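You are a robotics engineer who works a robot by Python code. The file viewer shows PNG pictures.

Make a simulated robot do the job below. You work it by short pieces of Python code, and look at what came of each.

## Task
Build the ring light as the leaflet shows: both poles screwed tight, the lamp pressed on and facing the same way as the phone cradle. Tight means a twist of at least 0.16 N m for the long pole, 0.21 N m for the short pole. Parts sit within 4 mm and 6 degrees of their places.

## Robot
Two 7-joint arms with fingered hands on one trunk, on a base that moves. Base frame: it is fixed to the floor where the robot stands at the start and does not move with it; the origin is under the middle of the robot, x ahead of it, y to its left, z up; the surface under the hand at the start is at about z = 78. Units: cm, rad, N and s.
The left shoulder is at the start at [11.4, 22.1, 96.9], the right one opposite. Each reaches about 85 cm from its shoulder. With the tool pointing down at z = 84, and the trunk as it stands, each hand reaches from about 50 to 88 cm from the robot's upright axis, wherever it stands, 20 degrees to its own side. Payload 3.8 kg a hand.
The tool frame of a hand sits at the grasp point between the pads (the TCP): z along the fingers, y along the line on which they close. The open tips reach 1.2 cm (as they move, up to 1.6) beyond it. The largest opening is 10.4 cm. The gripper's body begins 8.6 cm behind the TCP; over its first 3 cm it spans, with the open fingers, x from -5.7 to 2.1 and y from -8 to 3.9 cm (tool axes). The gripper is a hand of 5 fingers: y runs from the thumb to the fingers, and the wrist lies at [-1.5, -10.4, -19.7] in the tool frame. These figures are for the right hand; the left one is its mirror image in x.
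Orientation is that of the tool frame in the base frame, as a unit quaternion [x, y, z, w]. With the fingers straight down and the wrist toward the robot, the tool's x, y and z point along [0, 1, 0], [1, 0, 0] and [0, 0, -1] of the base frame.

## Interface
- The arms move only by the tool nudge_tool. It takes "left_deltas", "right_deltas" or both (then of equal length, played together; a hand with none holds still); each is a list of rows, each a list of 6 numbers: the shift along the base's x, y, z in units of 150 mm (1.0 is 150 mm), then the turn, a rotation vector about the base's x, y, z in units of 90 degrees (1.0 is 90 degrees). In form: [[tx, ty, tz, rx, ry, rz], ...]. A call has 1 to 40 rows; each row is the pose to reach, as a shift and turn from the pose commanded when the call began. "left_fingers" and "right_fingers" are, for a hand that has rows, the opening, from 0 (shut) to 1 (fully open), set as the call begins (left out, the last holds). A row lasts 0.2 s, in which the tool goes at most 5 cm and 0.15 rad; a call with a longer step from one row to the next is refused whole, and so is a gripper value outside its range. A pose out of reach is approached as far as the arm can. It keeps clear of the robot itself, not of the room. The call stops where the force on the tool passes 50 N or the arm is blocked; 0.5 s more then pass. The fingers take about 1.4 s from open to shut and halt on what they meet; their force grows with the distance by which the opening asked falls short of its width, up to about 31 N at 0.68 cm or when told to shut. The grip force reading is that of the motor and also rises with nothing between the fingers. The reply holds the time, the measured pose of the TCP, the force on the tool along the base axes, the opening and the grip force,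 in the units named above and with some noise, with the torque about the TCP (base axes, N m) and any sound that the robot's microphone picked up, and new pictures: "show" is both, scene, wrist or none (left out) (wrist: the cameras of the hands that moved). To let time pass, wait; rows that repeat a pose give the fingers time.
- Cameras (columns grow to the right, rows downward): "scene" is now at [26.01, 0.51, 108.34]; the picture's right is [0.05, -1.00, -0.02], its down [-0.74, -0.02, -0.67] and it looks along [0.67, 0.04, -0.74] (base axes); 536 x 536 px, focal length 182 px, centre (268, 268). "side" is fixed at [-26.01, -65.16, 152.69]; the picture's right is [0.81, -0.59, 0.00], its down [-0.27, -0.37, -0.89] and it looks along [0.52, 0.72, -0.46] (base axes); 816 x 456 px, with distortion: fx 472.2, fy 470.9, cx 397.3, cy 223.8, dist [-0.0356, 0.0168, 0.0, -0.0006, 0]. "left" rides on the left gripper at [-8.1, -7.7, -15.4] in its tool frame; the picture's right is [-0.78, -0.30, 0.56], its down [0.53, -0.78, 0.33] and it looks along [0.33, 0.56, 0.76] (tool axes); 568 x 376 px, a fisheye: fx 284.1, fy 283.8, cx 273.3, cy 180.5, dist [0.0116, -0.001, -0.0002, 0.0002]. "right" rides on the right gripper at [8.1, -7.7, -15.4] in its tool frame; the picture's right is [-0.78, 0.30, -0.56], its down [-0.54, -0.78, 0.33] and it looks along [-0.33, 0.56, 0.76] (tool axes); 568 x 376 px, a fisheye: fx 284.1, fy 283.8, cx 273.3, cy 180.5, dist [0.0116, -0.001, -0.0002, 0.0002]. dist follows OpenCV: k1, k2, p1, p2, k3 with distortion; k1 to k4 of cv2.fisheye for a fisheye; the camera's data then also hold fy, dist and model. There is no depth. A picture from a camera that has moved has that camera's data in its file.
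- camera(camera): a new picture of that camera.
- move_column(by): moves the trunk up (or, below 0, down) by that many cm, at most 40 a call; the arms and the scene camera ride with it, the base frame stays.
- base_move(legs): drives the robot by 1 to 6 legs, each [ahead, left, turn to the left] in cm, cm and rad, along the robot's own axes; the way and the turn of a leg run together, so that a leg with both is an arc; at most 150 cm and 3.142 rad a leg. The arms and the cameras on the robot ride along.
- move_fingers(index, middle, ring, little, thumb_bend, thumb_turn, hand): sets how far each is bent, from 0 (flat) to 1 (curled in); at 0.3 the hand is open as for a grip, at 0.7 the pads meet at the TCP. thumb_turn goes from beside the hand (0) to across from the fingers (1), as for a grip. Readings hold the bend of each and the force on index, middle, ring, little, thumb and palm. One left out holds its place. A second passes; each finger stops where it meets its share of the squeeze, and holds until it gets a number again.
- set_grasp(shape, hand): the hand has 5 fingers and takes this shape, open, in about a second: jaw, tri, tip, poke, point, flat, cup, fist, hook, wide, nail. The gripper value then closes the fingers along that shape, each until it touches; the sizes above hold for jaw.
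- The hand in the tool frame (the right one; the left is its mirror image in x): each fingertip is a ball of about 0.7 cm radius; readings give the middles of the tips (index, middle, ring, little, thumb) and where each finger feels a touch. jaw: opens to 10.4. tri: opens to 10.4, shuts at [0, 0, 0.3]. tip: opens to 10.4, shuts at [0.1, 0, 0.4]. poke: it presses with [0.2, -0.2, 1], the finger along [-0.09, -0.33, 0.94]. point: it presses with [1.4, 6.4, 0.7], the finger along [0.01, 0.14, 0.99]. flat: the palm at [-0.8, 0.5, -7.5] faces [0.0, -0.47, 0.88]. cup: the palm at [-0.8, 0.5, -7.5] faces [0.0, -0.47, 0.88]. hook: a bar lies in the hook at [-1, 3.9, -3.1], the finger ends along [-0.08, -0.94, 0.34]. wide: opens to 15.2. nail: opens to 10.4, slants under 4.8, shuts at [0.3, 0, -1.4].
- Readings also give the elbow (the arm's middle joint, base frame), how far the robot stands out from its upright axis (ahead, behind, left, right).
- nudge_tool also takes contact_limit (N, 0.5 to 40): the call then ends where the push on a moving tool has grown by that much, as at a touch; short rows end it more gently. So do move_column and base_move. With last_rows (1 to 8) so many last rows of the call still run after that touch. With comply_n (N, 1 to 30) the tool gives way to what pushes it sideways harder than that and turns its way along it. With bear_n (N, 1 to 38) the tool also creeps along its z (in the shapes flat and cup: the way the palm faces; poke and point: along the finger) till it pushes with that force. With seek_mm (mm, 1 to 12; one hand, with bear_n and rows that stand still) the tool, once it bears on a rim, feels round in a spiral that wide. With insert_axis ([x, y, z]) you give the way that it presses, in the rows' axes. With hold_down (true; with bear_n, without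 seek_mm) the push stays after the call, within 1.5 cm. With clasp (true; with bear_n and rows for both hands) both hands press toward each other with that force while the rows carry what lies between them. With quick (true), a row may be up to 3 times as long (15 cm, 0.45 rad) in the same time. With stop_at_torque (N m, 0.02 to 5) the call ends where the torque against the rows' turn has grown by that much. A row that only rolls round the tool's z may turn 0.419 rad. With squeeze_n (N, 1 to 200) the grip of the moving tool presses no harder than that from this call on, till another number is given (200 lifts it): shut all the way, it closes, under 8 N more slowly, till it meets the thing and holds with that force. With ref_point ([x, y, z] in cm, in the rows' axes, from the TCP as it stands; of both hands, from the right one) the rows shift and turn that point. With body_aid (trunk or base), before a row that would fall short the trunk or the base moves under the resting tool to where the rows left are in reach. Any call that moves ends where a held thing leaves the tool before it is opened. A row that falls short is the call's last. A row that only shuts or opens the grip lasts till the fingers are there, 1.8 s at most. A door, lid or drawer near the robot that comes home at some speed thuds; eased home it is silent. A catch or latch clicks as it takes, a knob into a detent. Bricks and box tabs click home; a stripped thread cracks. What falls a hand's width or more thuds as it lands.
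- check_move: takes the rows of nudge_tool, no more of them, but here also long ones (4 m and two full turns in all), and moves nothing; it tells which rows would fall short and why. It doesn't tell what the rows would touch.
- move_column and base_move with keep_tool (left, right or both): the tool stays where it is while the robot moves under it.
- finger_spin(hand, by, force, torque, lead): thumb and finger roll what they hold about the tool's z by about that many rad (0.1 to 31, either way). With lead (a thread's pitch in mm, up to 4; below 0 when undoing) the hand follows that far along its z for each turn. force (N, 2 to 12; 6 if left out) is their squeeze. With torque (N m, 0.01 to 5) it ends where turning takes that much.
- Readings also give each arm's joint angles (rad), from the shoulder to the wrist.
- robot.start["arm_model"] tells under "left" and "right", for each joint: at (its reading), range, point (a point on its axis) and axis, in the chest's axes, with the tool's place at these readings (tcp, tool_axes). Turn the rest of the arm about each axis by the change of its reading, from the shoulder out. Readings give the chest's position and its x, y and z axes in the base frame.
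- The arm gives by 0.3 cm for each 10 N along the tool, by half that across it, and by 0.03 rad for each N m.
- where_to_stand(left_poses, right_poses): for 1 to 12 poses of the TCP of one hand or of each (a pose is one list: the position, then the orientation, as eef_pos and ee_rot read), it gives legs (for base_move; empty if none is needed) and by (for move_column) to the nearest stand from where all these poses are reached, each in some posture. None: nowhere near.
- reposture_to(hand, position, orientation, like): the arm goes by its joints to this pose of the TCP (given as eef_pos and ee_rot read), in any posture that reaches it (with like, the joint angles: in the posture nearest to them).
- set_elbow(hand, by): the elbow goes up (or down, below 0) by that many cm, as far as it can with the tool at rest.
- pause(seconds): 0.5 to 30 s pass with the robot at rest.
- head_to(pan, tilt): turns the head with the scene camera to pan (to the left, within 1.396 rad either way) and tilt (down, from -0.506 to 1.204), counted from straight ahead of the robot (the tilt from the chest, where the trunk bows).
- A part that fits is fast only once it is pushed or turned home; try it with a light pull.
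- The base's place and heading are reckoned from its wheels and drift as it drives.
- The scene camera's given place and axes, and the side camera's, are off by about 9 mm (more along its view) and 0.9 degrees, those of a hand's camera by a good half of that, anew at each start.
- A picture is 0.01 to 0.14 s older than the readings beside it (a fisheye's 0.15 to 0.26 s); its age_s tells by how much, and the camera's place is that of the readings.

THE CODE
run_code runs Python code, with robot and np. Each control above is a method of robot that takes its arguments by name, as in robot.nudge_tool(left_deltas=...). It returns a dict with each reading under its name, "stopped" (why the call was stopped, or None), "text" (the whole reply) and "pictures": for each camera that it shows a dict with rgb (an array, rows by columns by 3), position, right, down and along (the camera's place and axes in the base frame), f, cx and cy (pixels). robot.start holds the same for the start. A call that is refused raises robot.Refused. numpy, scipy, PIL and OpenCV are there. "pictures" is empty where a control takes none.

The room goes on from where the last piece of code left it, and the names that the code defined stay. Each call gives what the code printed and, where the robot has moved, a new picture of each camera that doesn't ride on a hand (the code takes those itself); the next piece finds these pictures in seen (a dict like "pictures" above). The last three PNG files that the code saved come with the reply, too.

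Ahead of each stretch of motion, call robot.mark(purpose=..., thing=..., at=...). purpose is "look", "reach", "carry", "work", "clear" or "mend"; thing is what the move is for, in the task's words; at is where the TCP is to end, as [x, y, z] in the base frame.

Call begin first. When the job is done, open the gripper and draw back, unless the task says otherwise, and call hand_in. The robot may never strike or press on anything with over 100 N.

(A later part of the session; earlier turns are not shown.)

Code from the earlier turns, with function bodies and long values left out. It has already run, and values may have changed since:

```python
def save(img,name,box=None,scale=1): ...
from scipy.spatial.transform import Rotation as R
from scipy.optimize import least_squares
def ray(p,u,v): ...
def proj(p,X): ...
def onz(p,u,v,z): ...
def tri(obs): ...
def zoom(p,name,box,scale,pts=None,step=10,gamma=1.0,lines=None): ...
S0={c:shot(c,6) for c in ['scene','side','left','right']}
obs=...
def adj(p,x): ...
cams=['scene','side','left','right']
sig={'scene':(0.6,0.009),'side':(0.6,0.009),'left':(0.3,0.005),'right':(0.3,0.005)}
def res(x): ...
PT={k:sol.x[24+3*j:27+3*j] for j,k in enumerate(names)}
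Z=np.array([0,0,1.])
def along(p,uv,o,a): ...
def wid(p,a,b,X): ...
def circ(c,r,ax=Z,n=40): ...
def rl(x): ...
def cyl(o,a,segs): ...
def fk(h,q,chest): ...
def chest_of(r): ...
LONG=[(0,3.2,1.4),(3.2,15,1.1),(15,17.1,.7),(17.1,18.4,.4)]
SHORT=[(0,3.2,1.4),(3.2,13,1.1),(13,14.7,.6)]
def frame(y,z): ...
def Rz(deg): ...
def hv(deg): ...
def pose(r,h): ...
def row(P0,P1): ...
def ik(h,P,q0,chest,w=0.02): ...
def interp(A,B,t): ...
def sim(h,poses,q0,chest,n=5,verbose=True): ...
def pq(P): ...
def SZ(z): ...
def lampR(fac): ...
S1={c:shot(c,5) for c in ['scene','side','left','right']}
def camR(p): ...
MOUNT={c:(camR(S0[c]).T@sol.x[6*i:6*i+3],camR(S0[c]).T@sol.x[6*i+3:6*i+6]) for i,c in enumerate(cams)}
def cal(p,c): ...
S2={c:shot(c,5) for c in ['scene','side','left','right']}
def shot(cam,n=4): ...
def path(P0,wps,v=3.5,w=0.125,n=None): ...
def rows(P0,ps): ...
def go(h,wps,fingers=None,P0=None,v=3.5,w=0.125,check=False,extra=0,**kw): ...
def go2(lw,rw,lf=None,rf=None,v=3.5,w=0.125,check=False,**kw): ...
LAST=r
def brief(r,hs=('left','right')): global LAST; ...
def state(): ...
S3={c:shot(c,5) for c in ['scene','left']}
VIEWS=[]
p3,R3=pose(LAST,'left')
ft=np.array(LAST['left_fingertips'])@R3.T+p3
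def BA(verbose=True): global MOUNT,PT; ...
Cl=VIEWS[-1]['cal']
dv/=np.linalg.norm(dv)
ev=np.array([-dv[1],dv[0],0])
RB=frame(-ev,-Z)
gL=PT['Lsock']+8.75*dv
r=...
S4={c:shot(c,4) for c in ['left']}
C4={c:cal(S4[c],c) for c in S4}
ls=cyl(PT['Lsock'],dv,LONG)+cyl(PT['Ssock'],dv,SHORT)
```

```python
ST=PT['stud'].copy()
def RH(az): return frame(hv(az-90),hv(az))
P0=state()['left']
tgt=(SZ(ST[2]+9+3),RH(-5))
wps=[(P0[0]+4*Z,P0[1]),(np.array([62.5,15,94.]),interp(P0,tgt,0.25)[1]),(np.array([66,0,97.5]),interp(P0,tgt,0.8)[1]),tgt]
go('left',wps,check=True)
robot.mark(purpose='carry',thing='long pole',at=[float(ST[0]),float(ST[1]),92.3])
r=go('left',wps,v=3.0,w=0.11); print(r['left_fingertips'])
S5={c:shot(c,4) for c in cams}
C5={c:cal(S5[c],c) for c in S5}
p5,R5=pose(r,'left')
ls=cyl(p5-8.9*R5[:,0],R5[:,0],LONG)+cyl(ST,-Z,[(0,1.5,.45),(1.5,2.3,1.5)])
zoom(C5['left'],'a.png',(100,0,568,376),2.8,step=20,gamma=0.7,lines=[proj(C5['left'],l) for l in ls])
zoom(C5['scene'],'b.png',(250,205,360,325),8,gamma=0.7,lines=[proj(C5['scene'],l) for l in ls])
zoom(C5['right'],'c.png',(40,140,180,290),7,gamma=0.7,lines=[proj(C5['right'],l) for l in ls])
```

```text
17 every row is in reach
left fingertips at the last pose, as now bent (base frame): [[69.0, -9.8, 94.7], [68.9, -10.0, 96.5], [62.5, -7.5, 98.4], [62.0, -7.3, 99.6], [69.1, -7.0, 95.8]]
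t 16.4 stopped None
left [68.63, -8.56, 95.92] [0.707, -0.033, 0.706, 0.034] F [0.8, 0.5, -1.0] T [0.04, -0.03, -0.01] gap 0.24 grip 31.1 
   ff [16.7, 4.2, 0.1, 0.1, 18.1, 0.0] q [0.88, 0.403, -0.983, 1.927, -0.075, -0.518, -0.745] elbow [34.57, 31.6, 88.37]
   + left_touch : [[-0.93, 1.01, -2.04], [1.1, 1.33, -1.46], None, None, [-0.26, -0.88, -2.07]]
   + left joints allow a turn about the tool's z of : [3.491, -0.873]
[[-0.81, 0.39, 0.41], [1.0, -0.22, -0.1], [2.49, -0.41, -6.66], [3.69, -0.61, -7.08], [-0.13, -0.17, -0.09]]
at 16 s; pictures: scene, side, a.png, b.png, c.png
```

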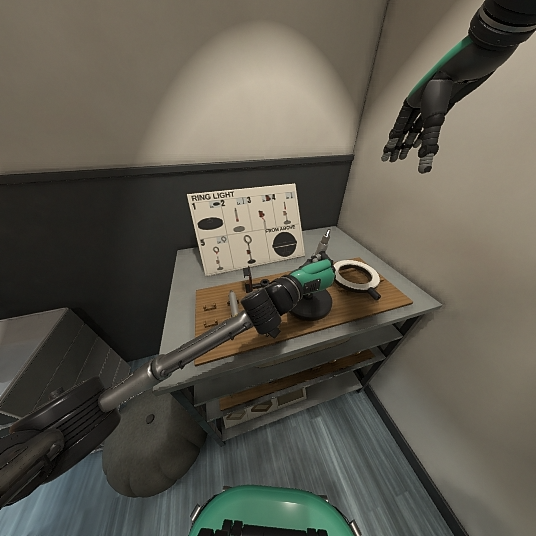

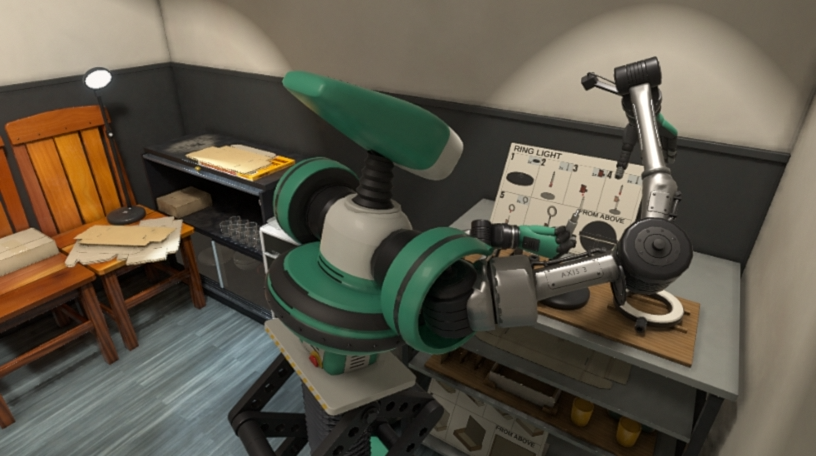

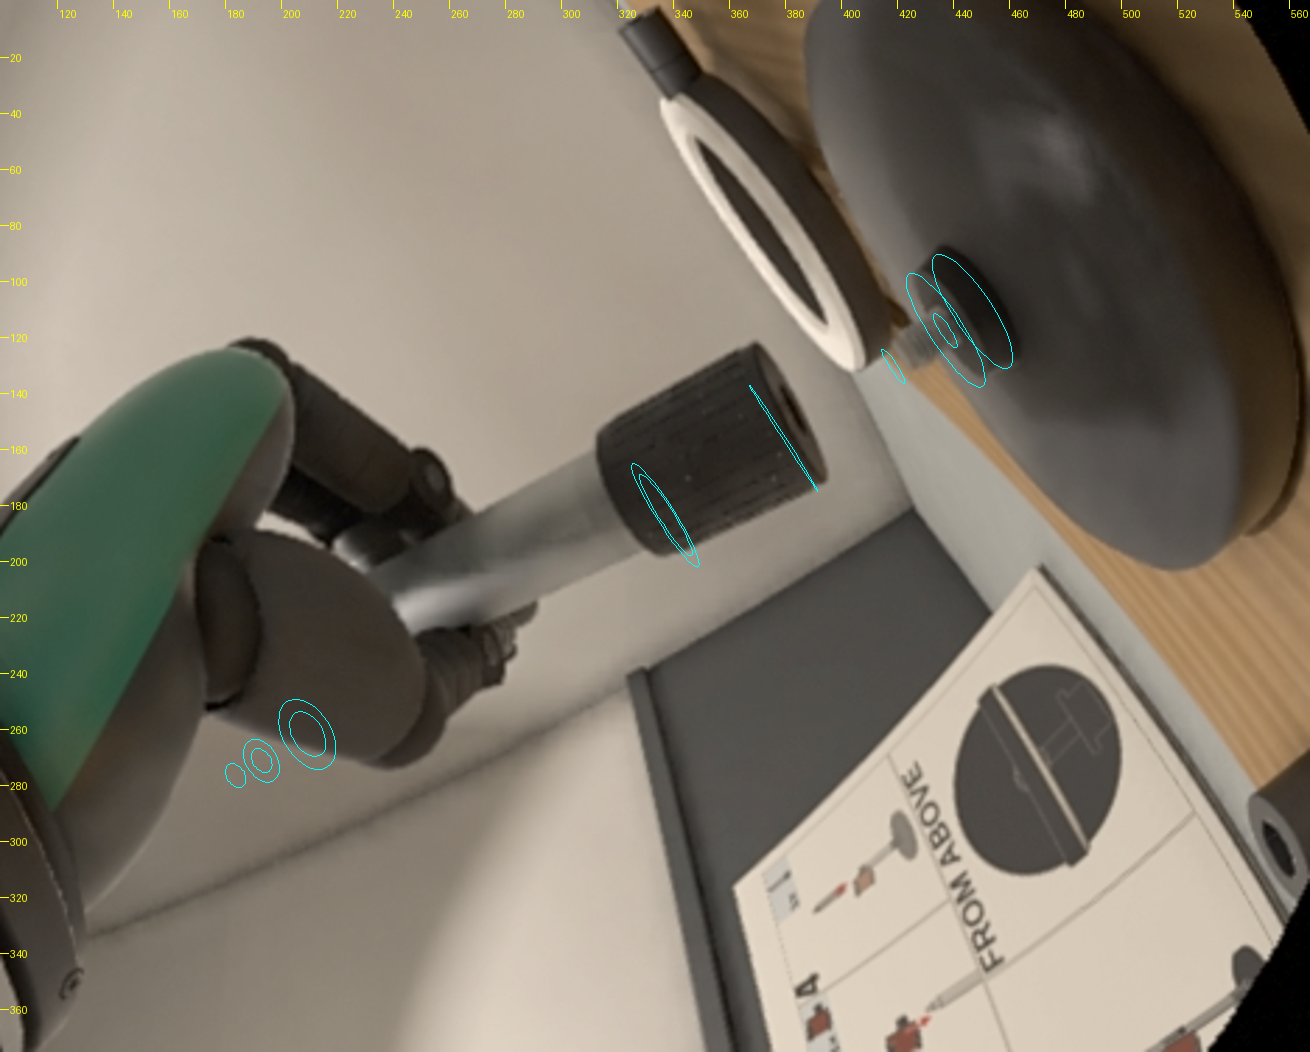

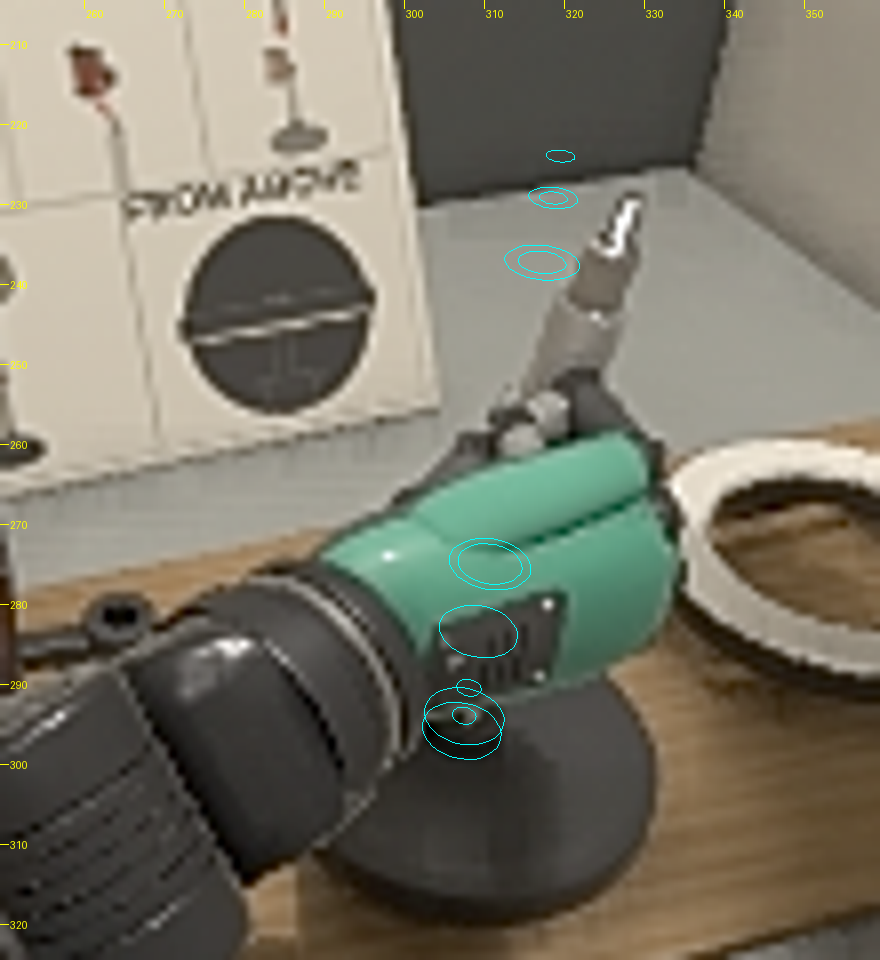

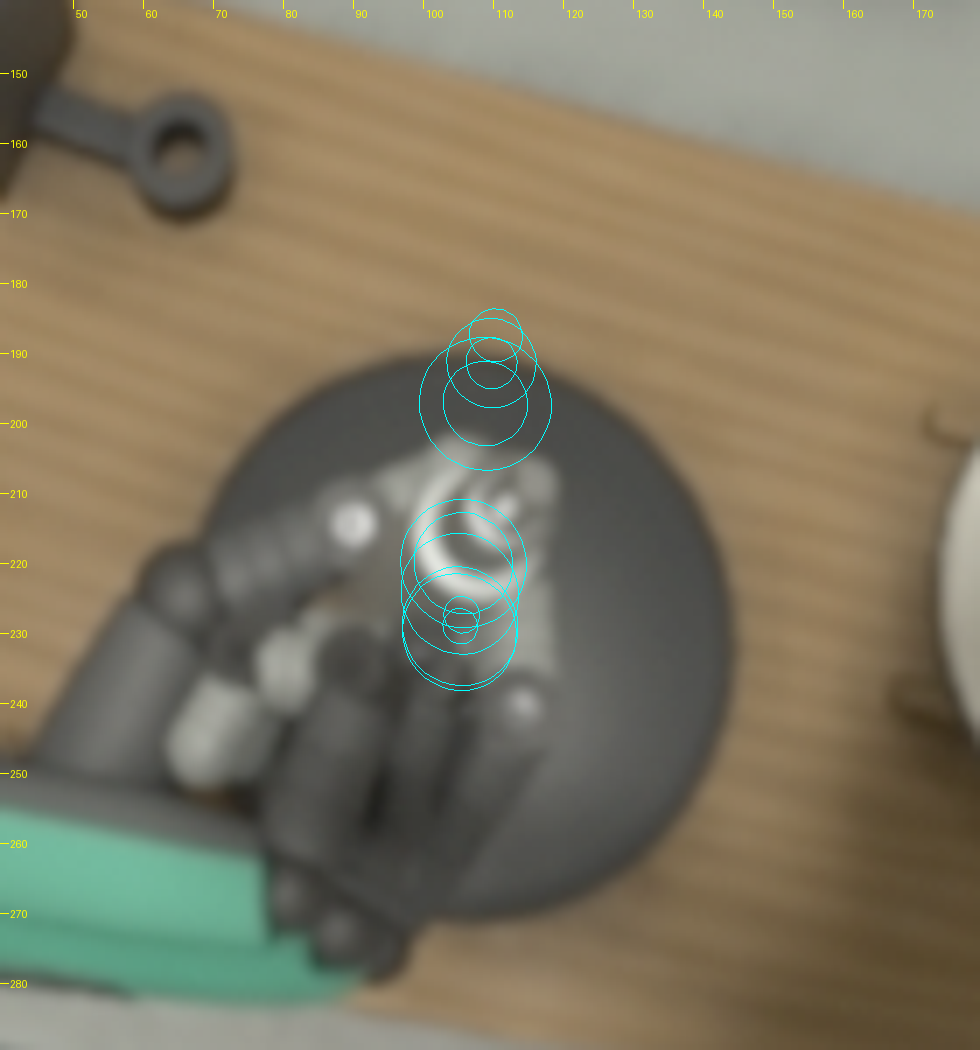

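```python
zoom(S5['left'],'a.png',(290,80,470,220),7,gamma=0.5)
zoom(S5['side'],'b.png',(540,195,600,275),12,gamma=0.7)
zoom(S5['right'],'c.png',(85,190,130,235),16,gamma=0.8,step=5)
```

```text
at 16 s; pictures: a.png, b.png, c.png
```

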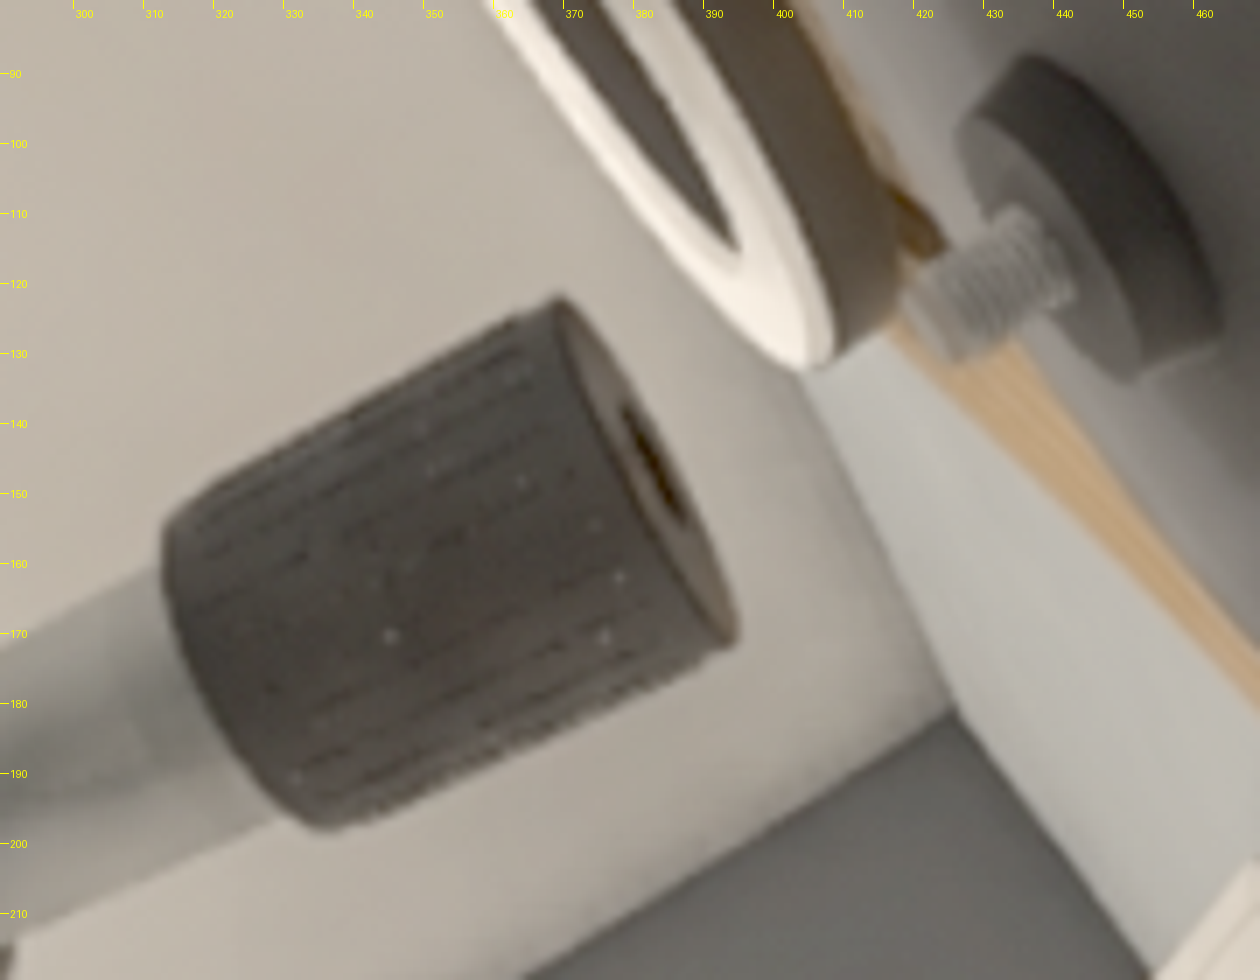

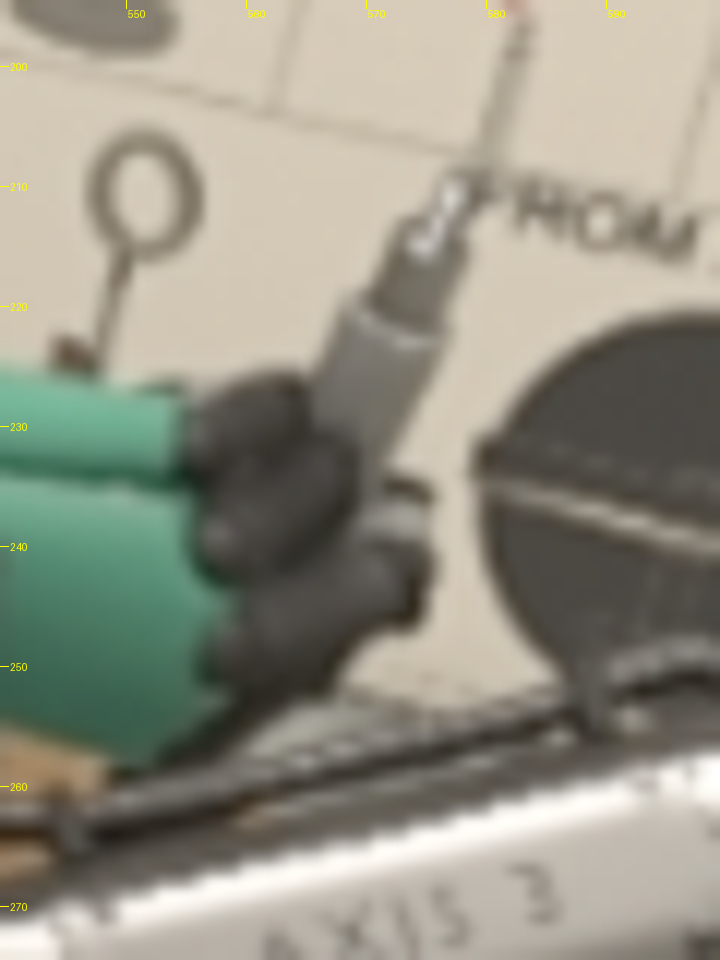

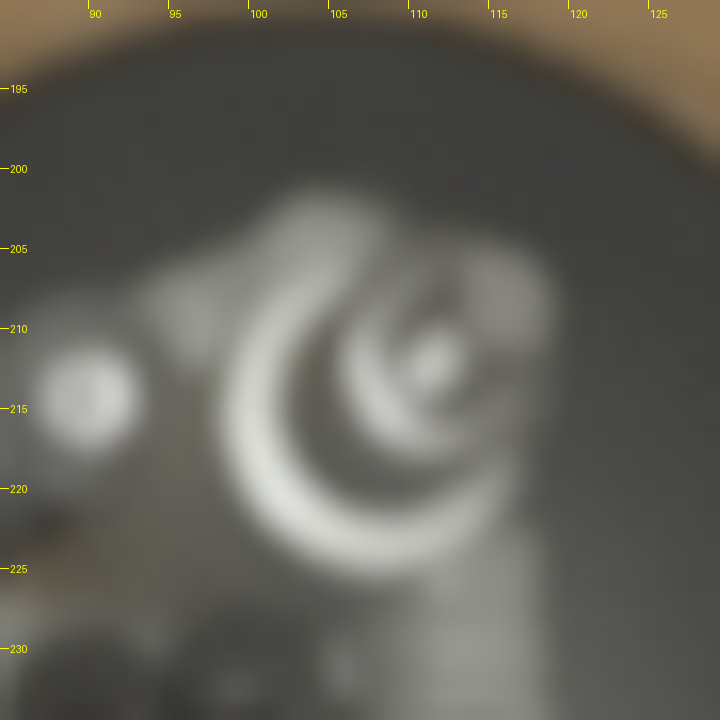

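```python
VIEWS.append(dict(p=S5['left'],c='left',ep=1,s=0.6,o=dict(stud=(422.7,126),lfBR=(470,202),lfTR=(360.5,316.3),cring=(556,302),lampsock=(327,7))))
VIEWS[-1]['o'].pop('lampsock'); VIEWS[-1]['o'].pop('lfBR')
BA()
C5={c:cal(S5[c],c) for c in S5}; C5['left']=VIEWS[-1]['cal']
print('knurl dia',wid(VIEWS[7]['cal'],(379.3,160.3),(398.5,190.8),PT['Lsock']),wid(VIEWS[7]['cal'],(334.2,105),(351.5,130.8),PT['Ssock']),'boss',wid(C5['left'],(426.5,97.5),(451,134.3),PT['stud']-1.3*Z))
def fitpole(pts,edges,x0,verbose=True):
    # pts: (cam,s,uv,sigma px); edges: (cam,radius,uv,sigma px)
    def mk(x):
        a=np.array([x[3],x[4],1.]); return x[:3],a/np.linalg.norm(a)
    def f(x):
        o,a=mk(x); r=[]
        for C,s_,uv,sg in pts: r+=list((proj(C,o+s_*a)[0]-uv)/sg)
        for C,rad,uv,sg in edges:
            c0,d=ray(C,*uv); n=np.cross(d,a); n/=np.linalg.norm(n)
            dist=np.linalg.norm(np.cross(o-c0,a))/np.linalg.norm(np.cross(d,a))
            r.append((abs((o-c0)@n)-rad)/dist*C['f']/sg)
        return np.array(r)
    s=least_squares(f,np.concatenate([x0,[0,0]]))
    if verbose: print('res',np.round(s.fun,1),'sd',np.sqrt(np.diag(np.linalg.inv(s.jac.T@s.jac))))
    return mk(s.x)
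Lc=C5['left']
pts=[(Lc,0,(382.6,146.2),0.4),(C5['scene'],18.4,(328.3,229.5),1.0),(C5['side'],18.4,(577.8,209.5),1),(C5['right'],15,(108.3,215.5),1),(C5['right'],17.1,(111.5,211.8),1),(C5['scene'],15,(323.3,242.5),1),(C5['side'],15,(572.3,220.7),1)]
edges=[(Lc,1.4,(369.5,121.7),.5),(Lc,1.4,(394.8,171.7),.5),(Lc,1.1,(290,172.3),1),(Lc,1.1,(311,161),1),(Lc,1.1,(295,212.5),1),(Lc,1.1,(327,197.5),1)]
o,a=fitpole(pts,edges,[66,-8,87]); print('socket',o,'axis',a,'tilt',np.degrees(np.arccos(a[2])),'tool',(o-p5)@R5,a@R5)
ls=cyl(o,a,LONG)+cyl(PT['stud'],-Z,[(0,1.2,.4),(1.2,2.0,1.4)])
zoom(Lc,'a.png',(230,80,470,250),5,gamma=0.5,lines=[proj(Lc,l) for l in ls])
zoom(C5['right'],'c.png',(85,190,130,235),12,gamma=0.8,step=5,lines=[proj(C5['right'],l) for l in ls[3:8]])
```

```text
[[-0.203 -0.472  0.155  0.002 -0.006 -0.006]
 [-0.014 -0.235 -0.275 -0.01   0.007  0.002]
 [ 0.142  0.335 -0.606  0.002  0.01  -0.004]
 [ 0.341 -0.358  0.12   0.002  0.001  0.003]] [-0.032 -0.04   0.   ] max 2.160163527783061 rms 0.5247589920057265
Lsock [53.555 17.129 81.127]
Ltip [70.818 23.355 80.948]
Ssock [56.446 10.698 81.051]
Stip [70.191 15.693 81.211]
bFL [72.22  28.666 78.757]
bFR [ 95.045 -33.755  78.759]
bNL [47.784 19.784 78.752]
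bNR [ 70.424 -42.496  78.756]
cBotNear [71.55   9.074 79.051]
cTopFar [76.596 10.429 86.754]
cTopNear [71.365  9.158 86.814]
cring [75.358  4.955 80.917]
lampsock [ 69.427 -30.326  81.371]
lfBL [80.784 28.353 77.938]
lfBR [ 96.226 -11.125  78.35 ]
lfTL [ 94.513  34.    104.285]
lfTR [109.792  -5.645 104.597]
stud [68.881 -8.791 83.686]
knurl dia 2.7035114299268335 2.7379868791829898 boss 2.762165386532105
res [ 0.2  0.3 -0.4 -0.8 -0.9 -0.6 -0.1  0.3  1.2  0.1 -0.6 -0.2 -0.8  0.1 -0.1  0.2 -0.2 -0.4  0.  -0.1] sd [0.144 0.1   0.022 0.011 0.008]
socket [65.688 -6.987 86.767] axis [ 0.084 -0.182  0.98 ] tilt 11.566673778874053 tool [-9.155 -1.301 -3.065] [0.98  0.175 0.099]
at 16 s; pictures: a.png, c.png
```

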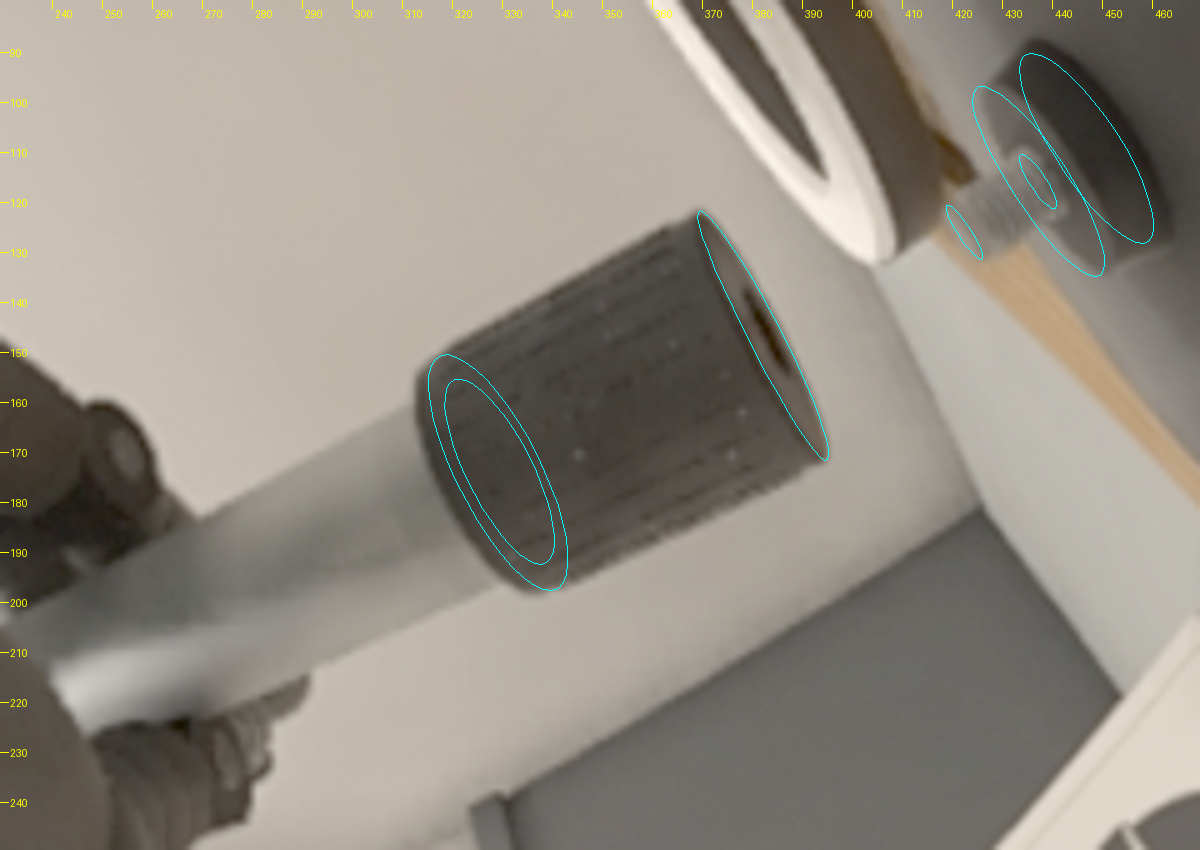

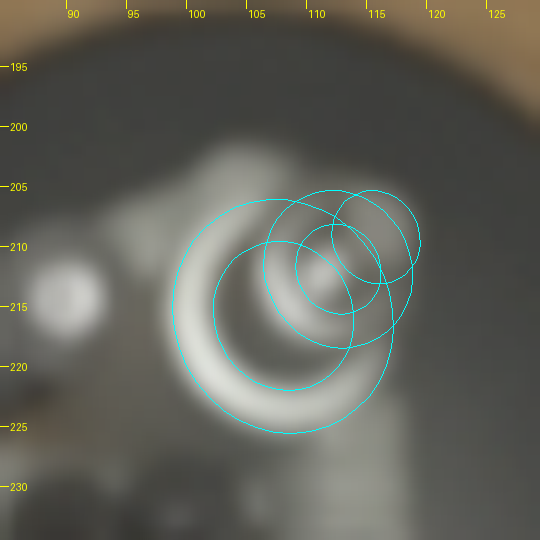

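```python
def boxlines(c,Rm,lo,hi):
    import itertools
    P=lambda i:c+Rm@np.array([(lo,hi)[i[k]][k] for k in range(3)])
    out=[]
    for i in itertools.product([0,1],repeat=3):
        for k in range(3):
            if i[k]==0:
                j=list(i); j[k]=1; out.append(np.array([P(i),P(j)]))
    return out
lo,hi=[-2.1,-2.1,-2.5],[2.1,2.1,0]
c1=cal(S1['scene'],'scene'); l1=cal(S1['left'],'left')
zoom(c1,'a.png',(60,110,160,190),9,gamma=0.5,lines=[proj(c1,l) for l in boxlines(l1['position'],camR(l1),lo,hi)])
c3=cal(S3['scene'],'scene'); l3=cal(S3['left'],'left')
zoom(c3,'b.png',(100,225,170,305),9,gamma=0.5,lines=[proj(c3,l) for l in boxlines(l3['position'],camR(l3),lo,hi)])
def rot_to(a,b):
    c=np.cross(a,b); n=np.linalg.norm(c)
    return R.from_rotvec(c/max(n,1e-12)*np.arctan2(n,a@b)).as_matrix()
ST=PT['stud'].copy()
for az in [0,10,20]:
    Q=Rz(az)@rot_to(a,Z); so=SZ(ST[2]-1.0)
    T=lambda X:(np.atleast_2d(X)-o)@Q.T+so
    B=np.concatenate(boxlines(Lc['position'],camR(Lc),lo,hi)); Bt=T(B)
    print(az,'tcp',T(p5),'cam',T(Lc['position']),T(Lc['position'])@dv,'lowest',Bt[Bt[:,2].argmin()],Bt[Bt[:,2].argmin()]@dv)
    sim('left',[(T(p5)[0],Q@R5)],LAST['left_joint angles'],chest_of(LAST))
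```

```text
0 tcp [[71.033 -8.647 92.186]] cam [[56.896 -0.574 80.949]] [53.343] lowest [55.776 -0.732 77.235] 52.23564763872111
   [71.  -8.6 92.2] q [ 0.64  0.23 -0.8   1.71 -0.46 -0.13 -0.58] err 0.00 worst 0.00 elbow [30. 27. 84.] wrist [52.  4. 90.]
10 tcp [[70.975 -8.276 92.186]] cam [[55.651 -2.78  80.949]] [51.425] lowest [54.576 -3.13  77.235] 50.29452845508339
   [71.  -8.3 92.2] q [ 0.64  0.19 -0.86  1.71 -0.91 -0.36 -0.2 ] err 0.00 worst 0.00 elbow [30. 25. 84.] wrist [51.  1. 90.]
20 tcp [[70.854 -7.92  92.186]] cam [[54.808 -5.168 80.949]] [49.824] lowest [53.81  -5.701 77.235] 48.70419862349885
   [70.9 -7.9 92.2] q [ 0.77  0.19 -1.05  1.68 -1.02 -0.69 -0.03] err 0.00 worst 0.00 elbow [33. 25. 85.] wrist [49. -3. 90.]
at 16 s; pictures: a.png, b.png
```

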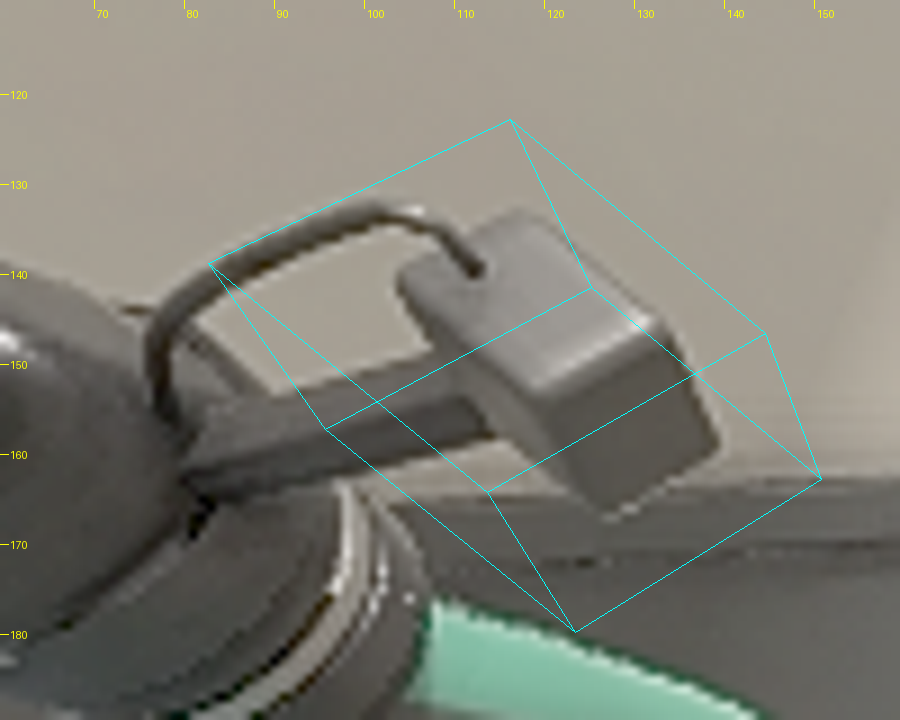

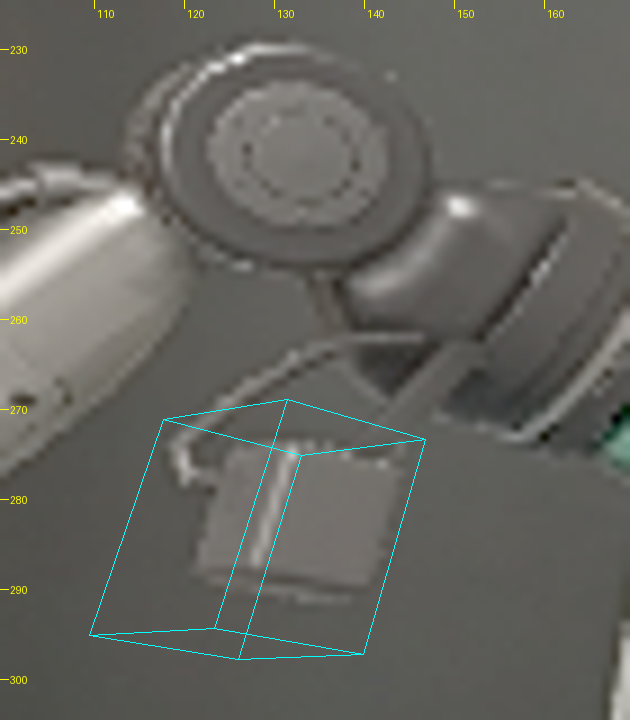

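```python
lo,hi=[-1.5,-1.1,-2.4],[1.5,1.1,0]
Q=Rz(25)@rot_to(a,Z); so=SZ(ST[2]+0.8)
T=lambda X:(np.atleast_2d(X)-o)@Q.T+so
Bt=T(np.concatenate(boxlines(Lc['position'],camR(Lc),lo,hi))); print(Bt[Bt[:,2].argmin()],Bt[Bt[:,2].argmin()]@dv)
tgt=(T(p5)[0],Q@R5)
mid=(tgt[0]+[0,0,1.6],interp((p5,R5),tgt,0.85)[1])
go('left',[mid,tgt],check=True,v=1.5,w=0.08)
r=go('left',[mid,tgt],v=1.5,w=0.08); print(r['left_fingertips'])
S6={c:shot(c,4) for c in cams}
C6={c:cal(S6[c],c) for c in S6}
ls=cyl(so,Z,LONG)+cyl(ST,-Z,[(0,1.3,.4),(1.3,2.2,1.38)])
zoom(C6['left'],'a.png',(290,60,470,220),7,gamma=0.5,lines=[proj(C6['left'],l) for l in ls])
zoom(C6['scene'],'b.png',(285,215,345,285),12,gamma=0.7,lines=[proj(C6['scene'],l) for l in ls])
zoom(C6['right'],'c.png',(75,170,135,240),12,gamma=0.7,step=5,lines=[proj(C6['right'],l) for l in ls[3:8]])
```

```text
[53.342 -6.358 79.961] 48.04148268236447
9 every row is in reach
left fingertips at the last pose, as now bent (base frame): [[71.5, -8.2, 93.2], [70.5, -7.6, 94.9], [64.1, -9.4, 95.6], [63.4, -9.3, 96.7], [70.7, -7.7, 93.8]]
t 18.9 stopped None
left [70.77, -7.87, 93.91] [0.646, 0.175, 0.74, -0.065] F [-0.6, -0.1, -1.2] T [0.04, 0.0, 0.02] gap 0.23 grip 30.7 
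   ff [16.1, 3.4, 0.1, 0.0, 17.4, 0.0] q [0.632, 0.037, -0.89, 1.681, -1.073, -0.661, -0.23] elbow [29.62, 21.0, 83.57]
   + left_touch : [[-0.89, 1.07, -2.06], [0.96, 1.19, -1.55], None, None, [-0.19, -0.95, -2.1]]
   + left joints allow a turn about the tool's z of : [2.269, -1.396]
[[-0.78, 0.26, 0.29], [1.0, -0.22, -0.1], [2.49, -0.41, -6.66], [3.69, -0.61, -7.08], [-0.08, -0.34, -0.14]]
at 19 s; pictures: scene, side, a.png, b.png, c.png
```

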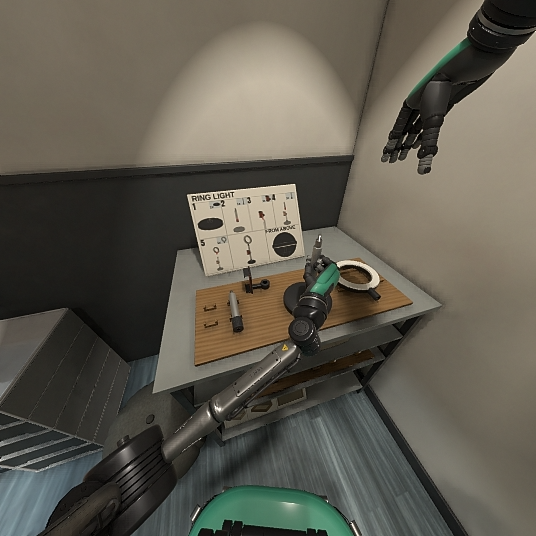

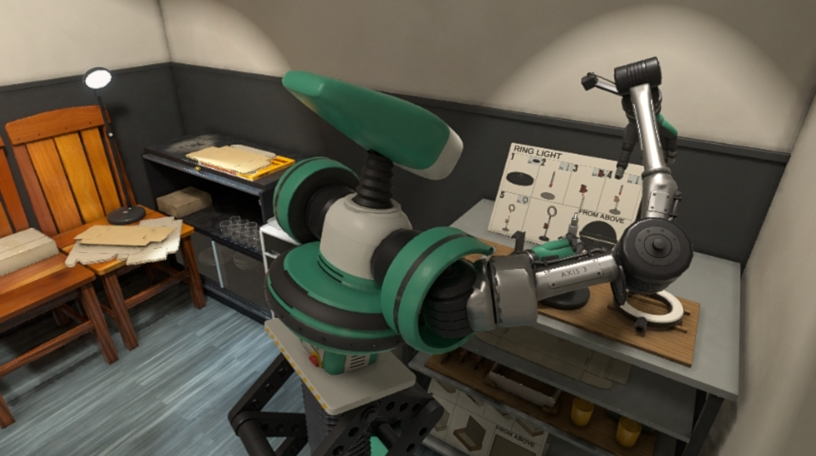

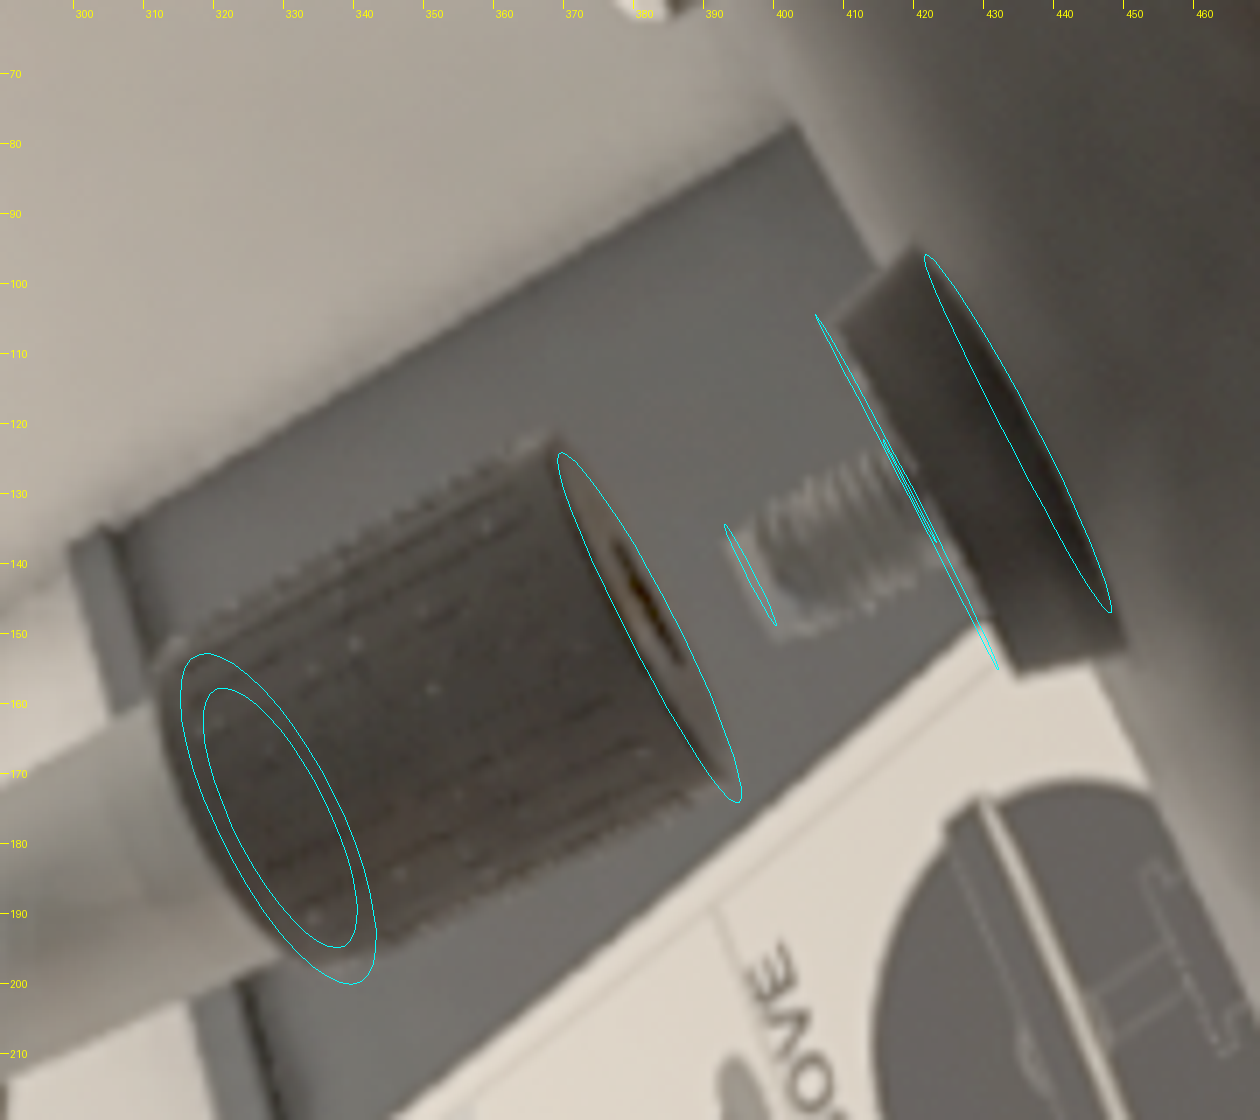

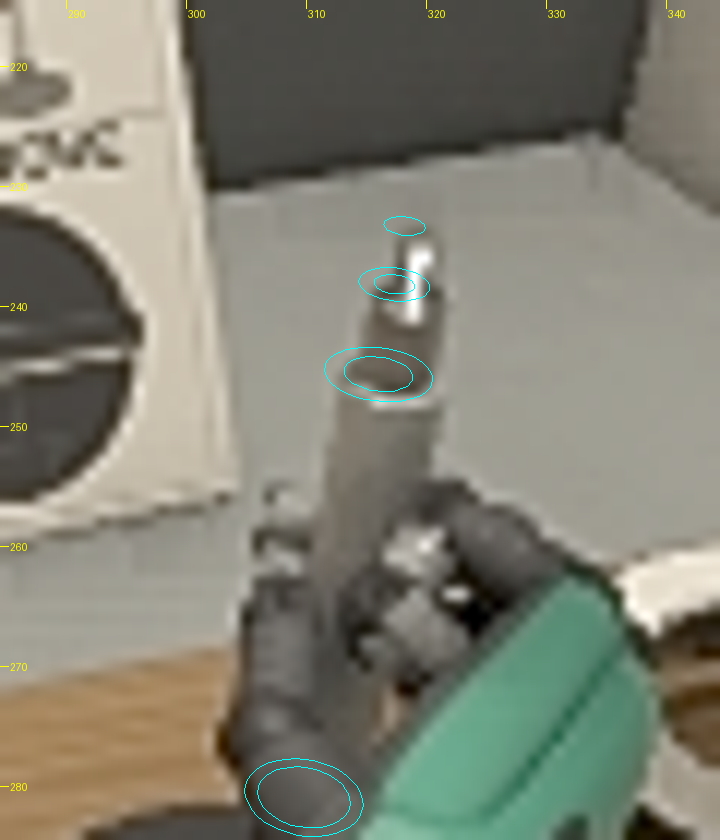

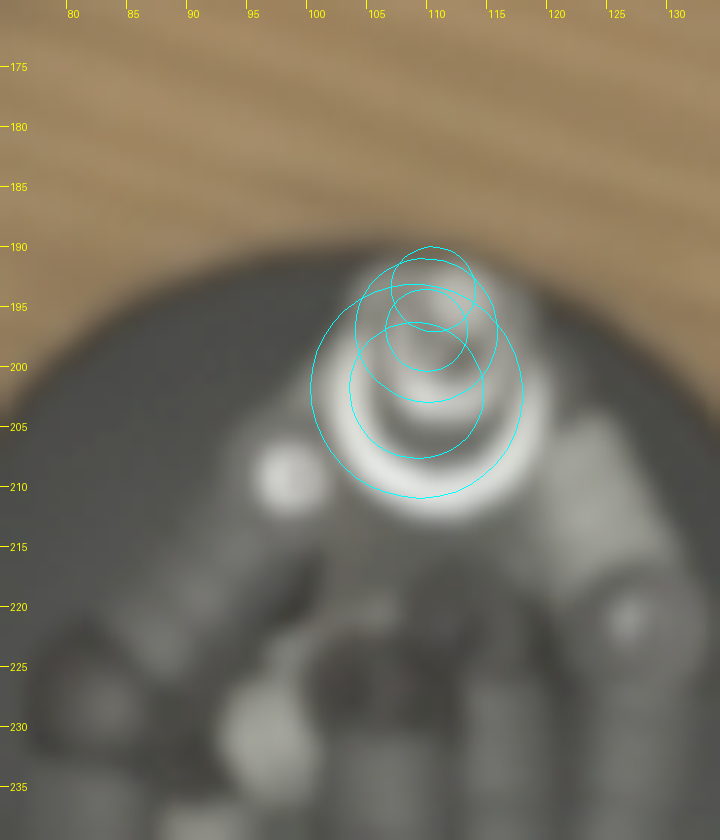

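```python
Lc=C6['left']; c0,d1=ray(Lc,382.3,145.7); _,d2=ray(Lc,397,143); _,d3=ray(Lc,422,131.1)
D=np.linalg.norm((ST-c0)[:2]); hp=lambda d:c0+d*D/np.linalg.norm(d[:2])
print(hp(d1),hp(d2),hp(d3))
off=(hp(d2)+hp(d3))/2-hp(d1); off[2]=0; gap=(hp(d1)-hp(d2))[2]; print(off,gap)
zs=[-0.25,-0.5]+list(np.arange(-0.7,-gap-1.15,-0.2))
rws=[[float(off[0]/15*min(1,(i+1)/2)),float(off[1]/15*min(1,(i+1)/2)),float(z/15),0,0,0] for i,z in enumerate(zs)]
z0=LAST['left_eef_pos'][2]
r=robot.nudge_tool(left_deltas=rws,contact_limit=3); brief(r,('left',)); print('went down',z0-r['left_eef_pos'][2])
S7={c:shot(c,4) for c in ['left']}
zoom(S7['left'],'a.png',(290,60,470,220),6,gamma=0.5)
```

```text
[68.856 -8.945 84.437] [68.891 -8.728 83.705] [68.899 -8.675 82.306]
[0.039 0.244 0.   ] 0.7314963227341025
t 20.5 stopped stopped in row 6 (left hand): the force on the tool changed by as much as was asked; the commanded pose now lies on the row's line, as far along as the tool got
left [70.92, -7.63, 93.38] [0.647, 0.175, 0.739, -0.065] F [-0.1, 0.8, -1.2] T [0.04, 0.0, -0.01] gap 0.22 grip 30.5 
   ff [15.8, 4.3, 2.5, 0.0, 18.9, 0.1] q [0.623, 0.04, -0.887, 1.67, -1.098, -0.651, -0.202] elbow [29.73, 21.08, 83.09]
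   + left_touch : [[-0.9, 1.06, -2.08], [0.99, 1.09, -1.59], [2.85, 0.37, -3.99], None, [-0.23, -0.91, -2.15]]
   + left joints allow a turn about the tool's z of : [2.269, -1.396]
   + stopped in row 6 (left hand) : the force on the tool changed by as much as was asked; the commanded pose now lies on the row's line, as far along as the tool got
went down 0.5300000000000011
at 20 s; pictures: scene, side, a.png
```

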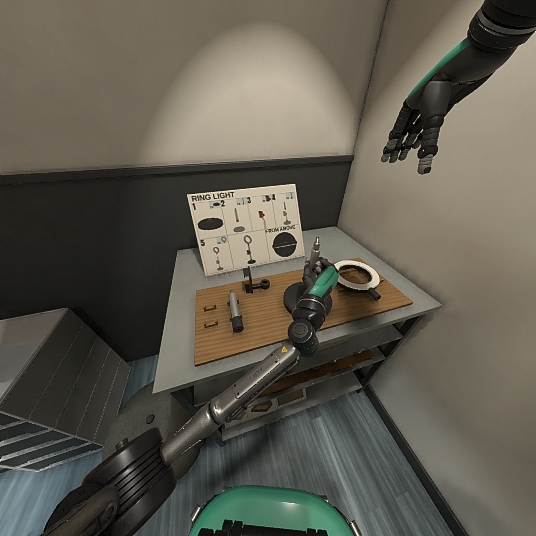

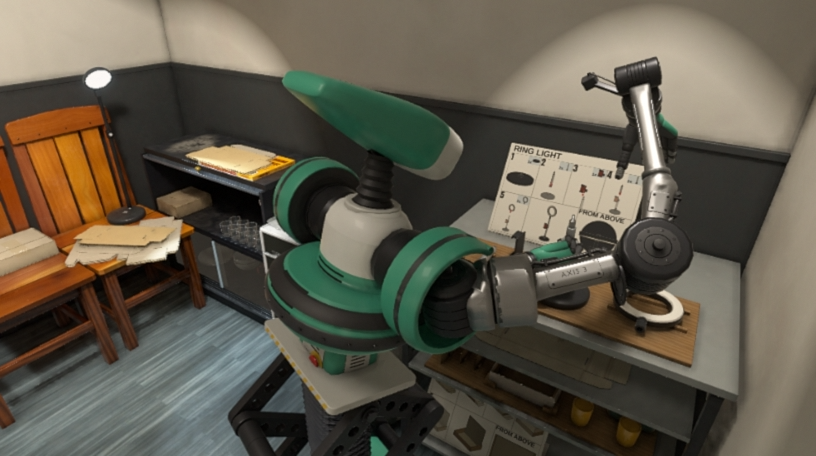

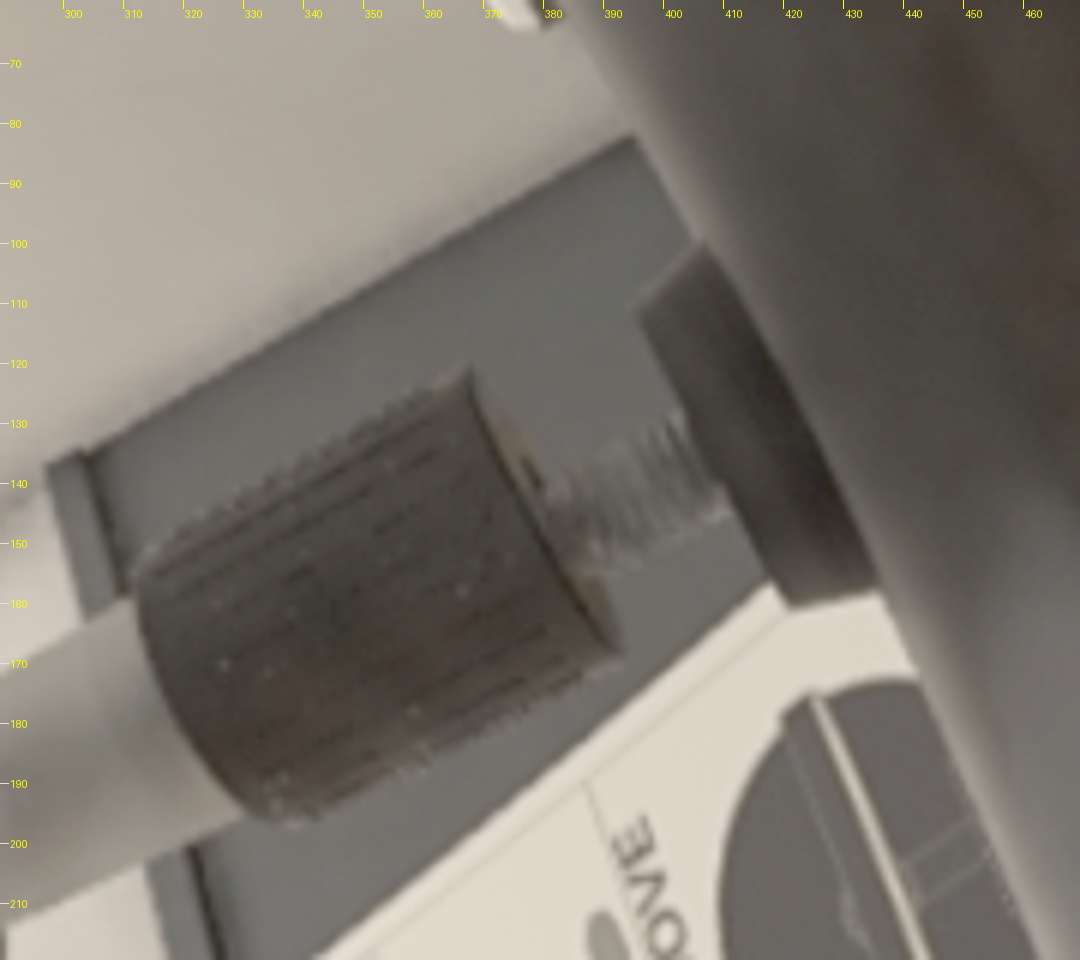

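```python
S7.update({c:shot(c,4) for c in ['scene','right']})
C7={c:cal(S7[c],c) for c in S7}
print(C6['left']['position'],C7['left']['position'],R.from_matrix(camR(C7['left'])@camR(C6['left']).T).as_rotvec())
Lc=C7['left']; c0,d1=ray(Lc,380.5,144.7); _,d2=ray(Lc,383,149); _,d3=ray(Lc,408.5,136.3)
D=np.linalg.norm((ST-c0)[:2]); hp=lambda d:c0+d*D/np.linalg.norm(d[:2])
print(hp(d1),hp(d2),hp(d3))
ls=cyl(SZ(ST[2]),Z,LONG)+cyl(ST,-Z,[(0,1.4,.4),(1.4,2.3,1.38)])
zoom(C7['left'],'a.png',(350,95,445,185),12,gamma=0.5,step=5,lines=[proj(C7['left'],l) for l in ls])
zoom(C7['scene'],'b.png',(285,215,345,285),10,gamma=0.7,lines=[proj(C7['scene'],l) for l in ls])
zoom(C7['right'],'c.png',(85,180,135,235),12,gamma=0.7,step=5,lines=[proj(C7['right'],l) for l in ls[3:8]])
```

```text
[54.582 -6.525 82.649] [54.872 -6.335 82.088] [-0.002  0.001 -0.002]
[68.876 -8.816 83.891] [68.917 -8.576 83.877] [68.921 -8.551 82.453]
at 20 s; pictures: a.png, b.png, c.png
```

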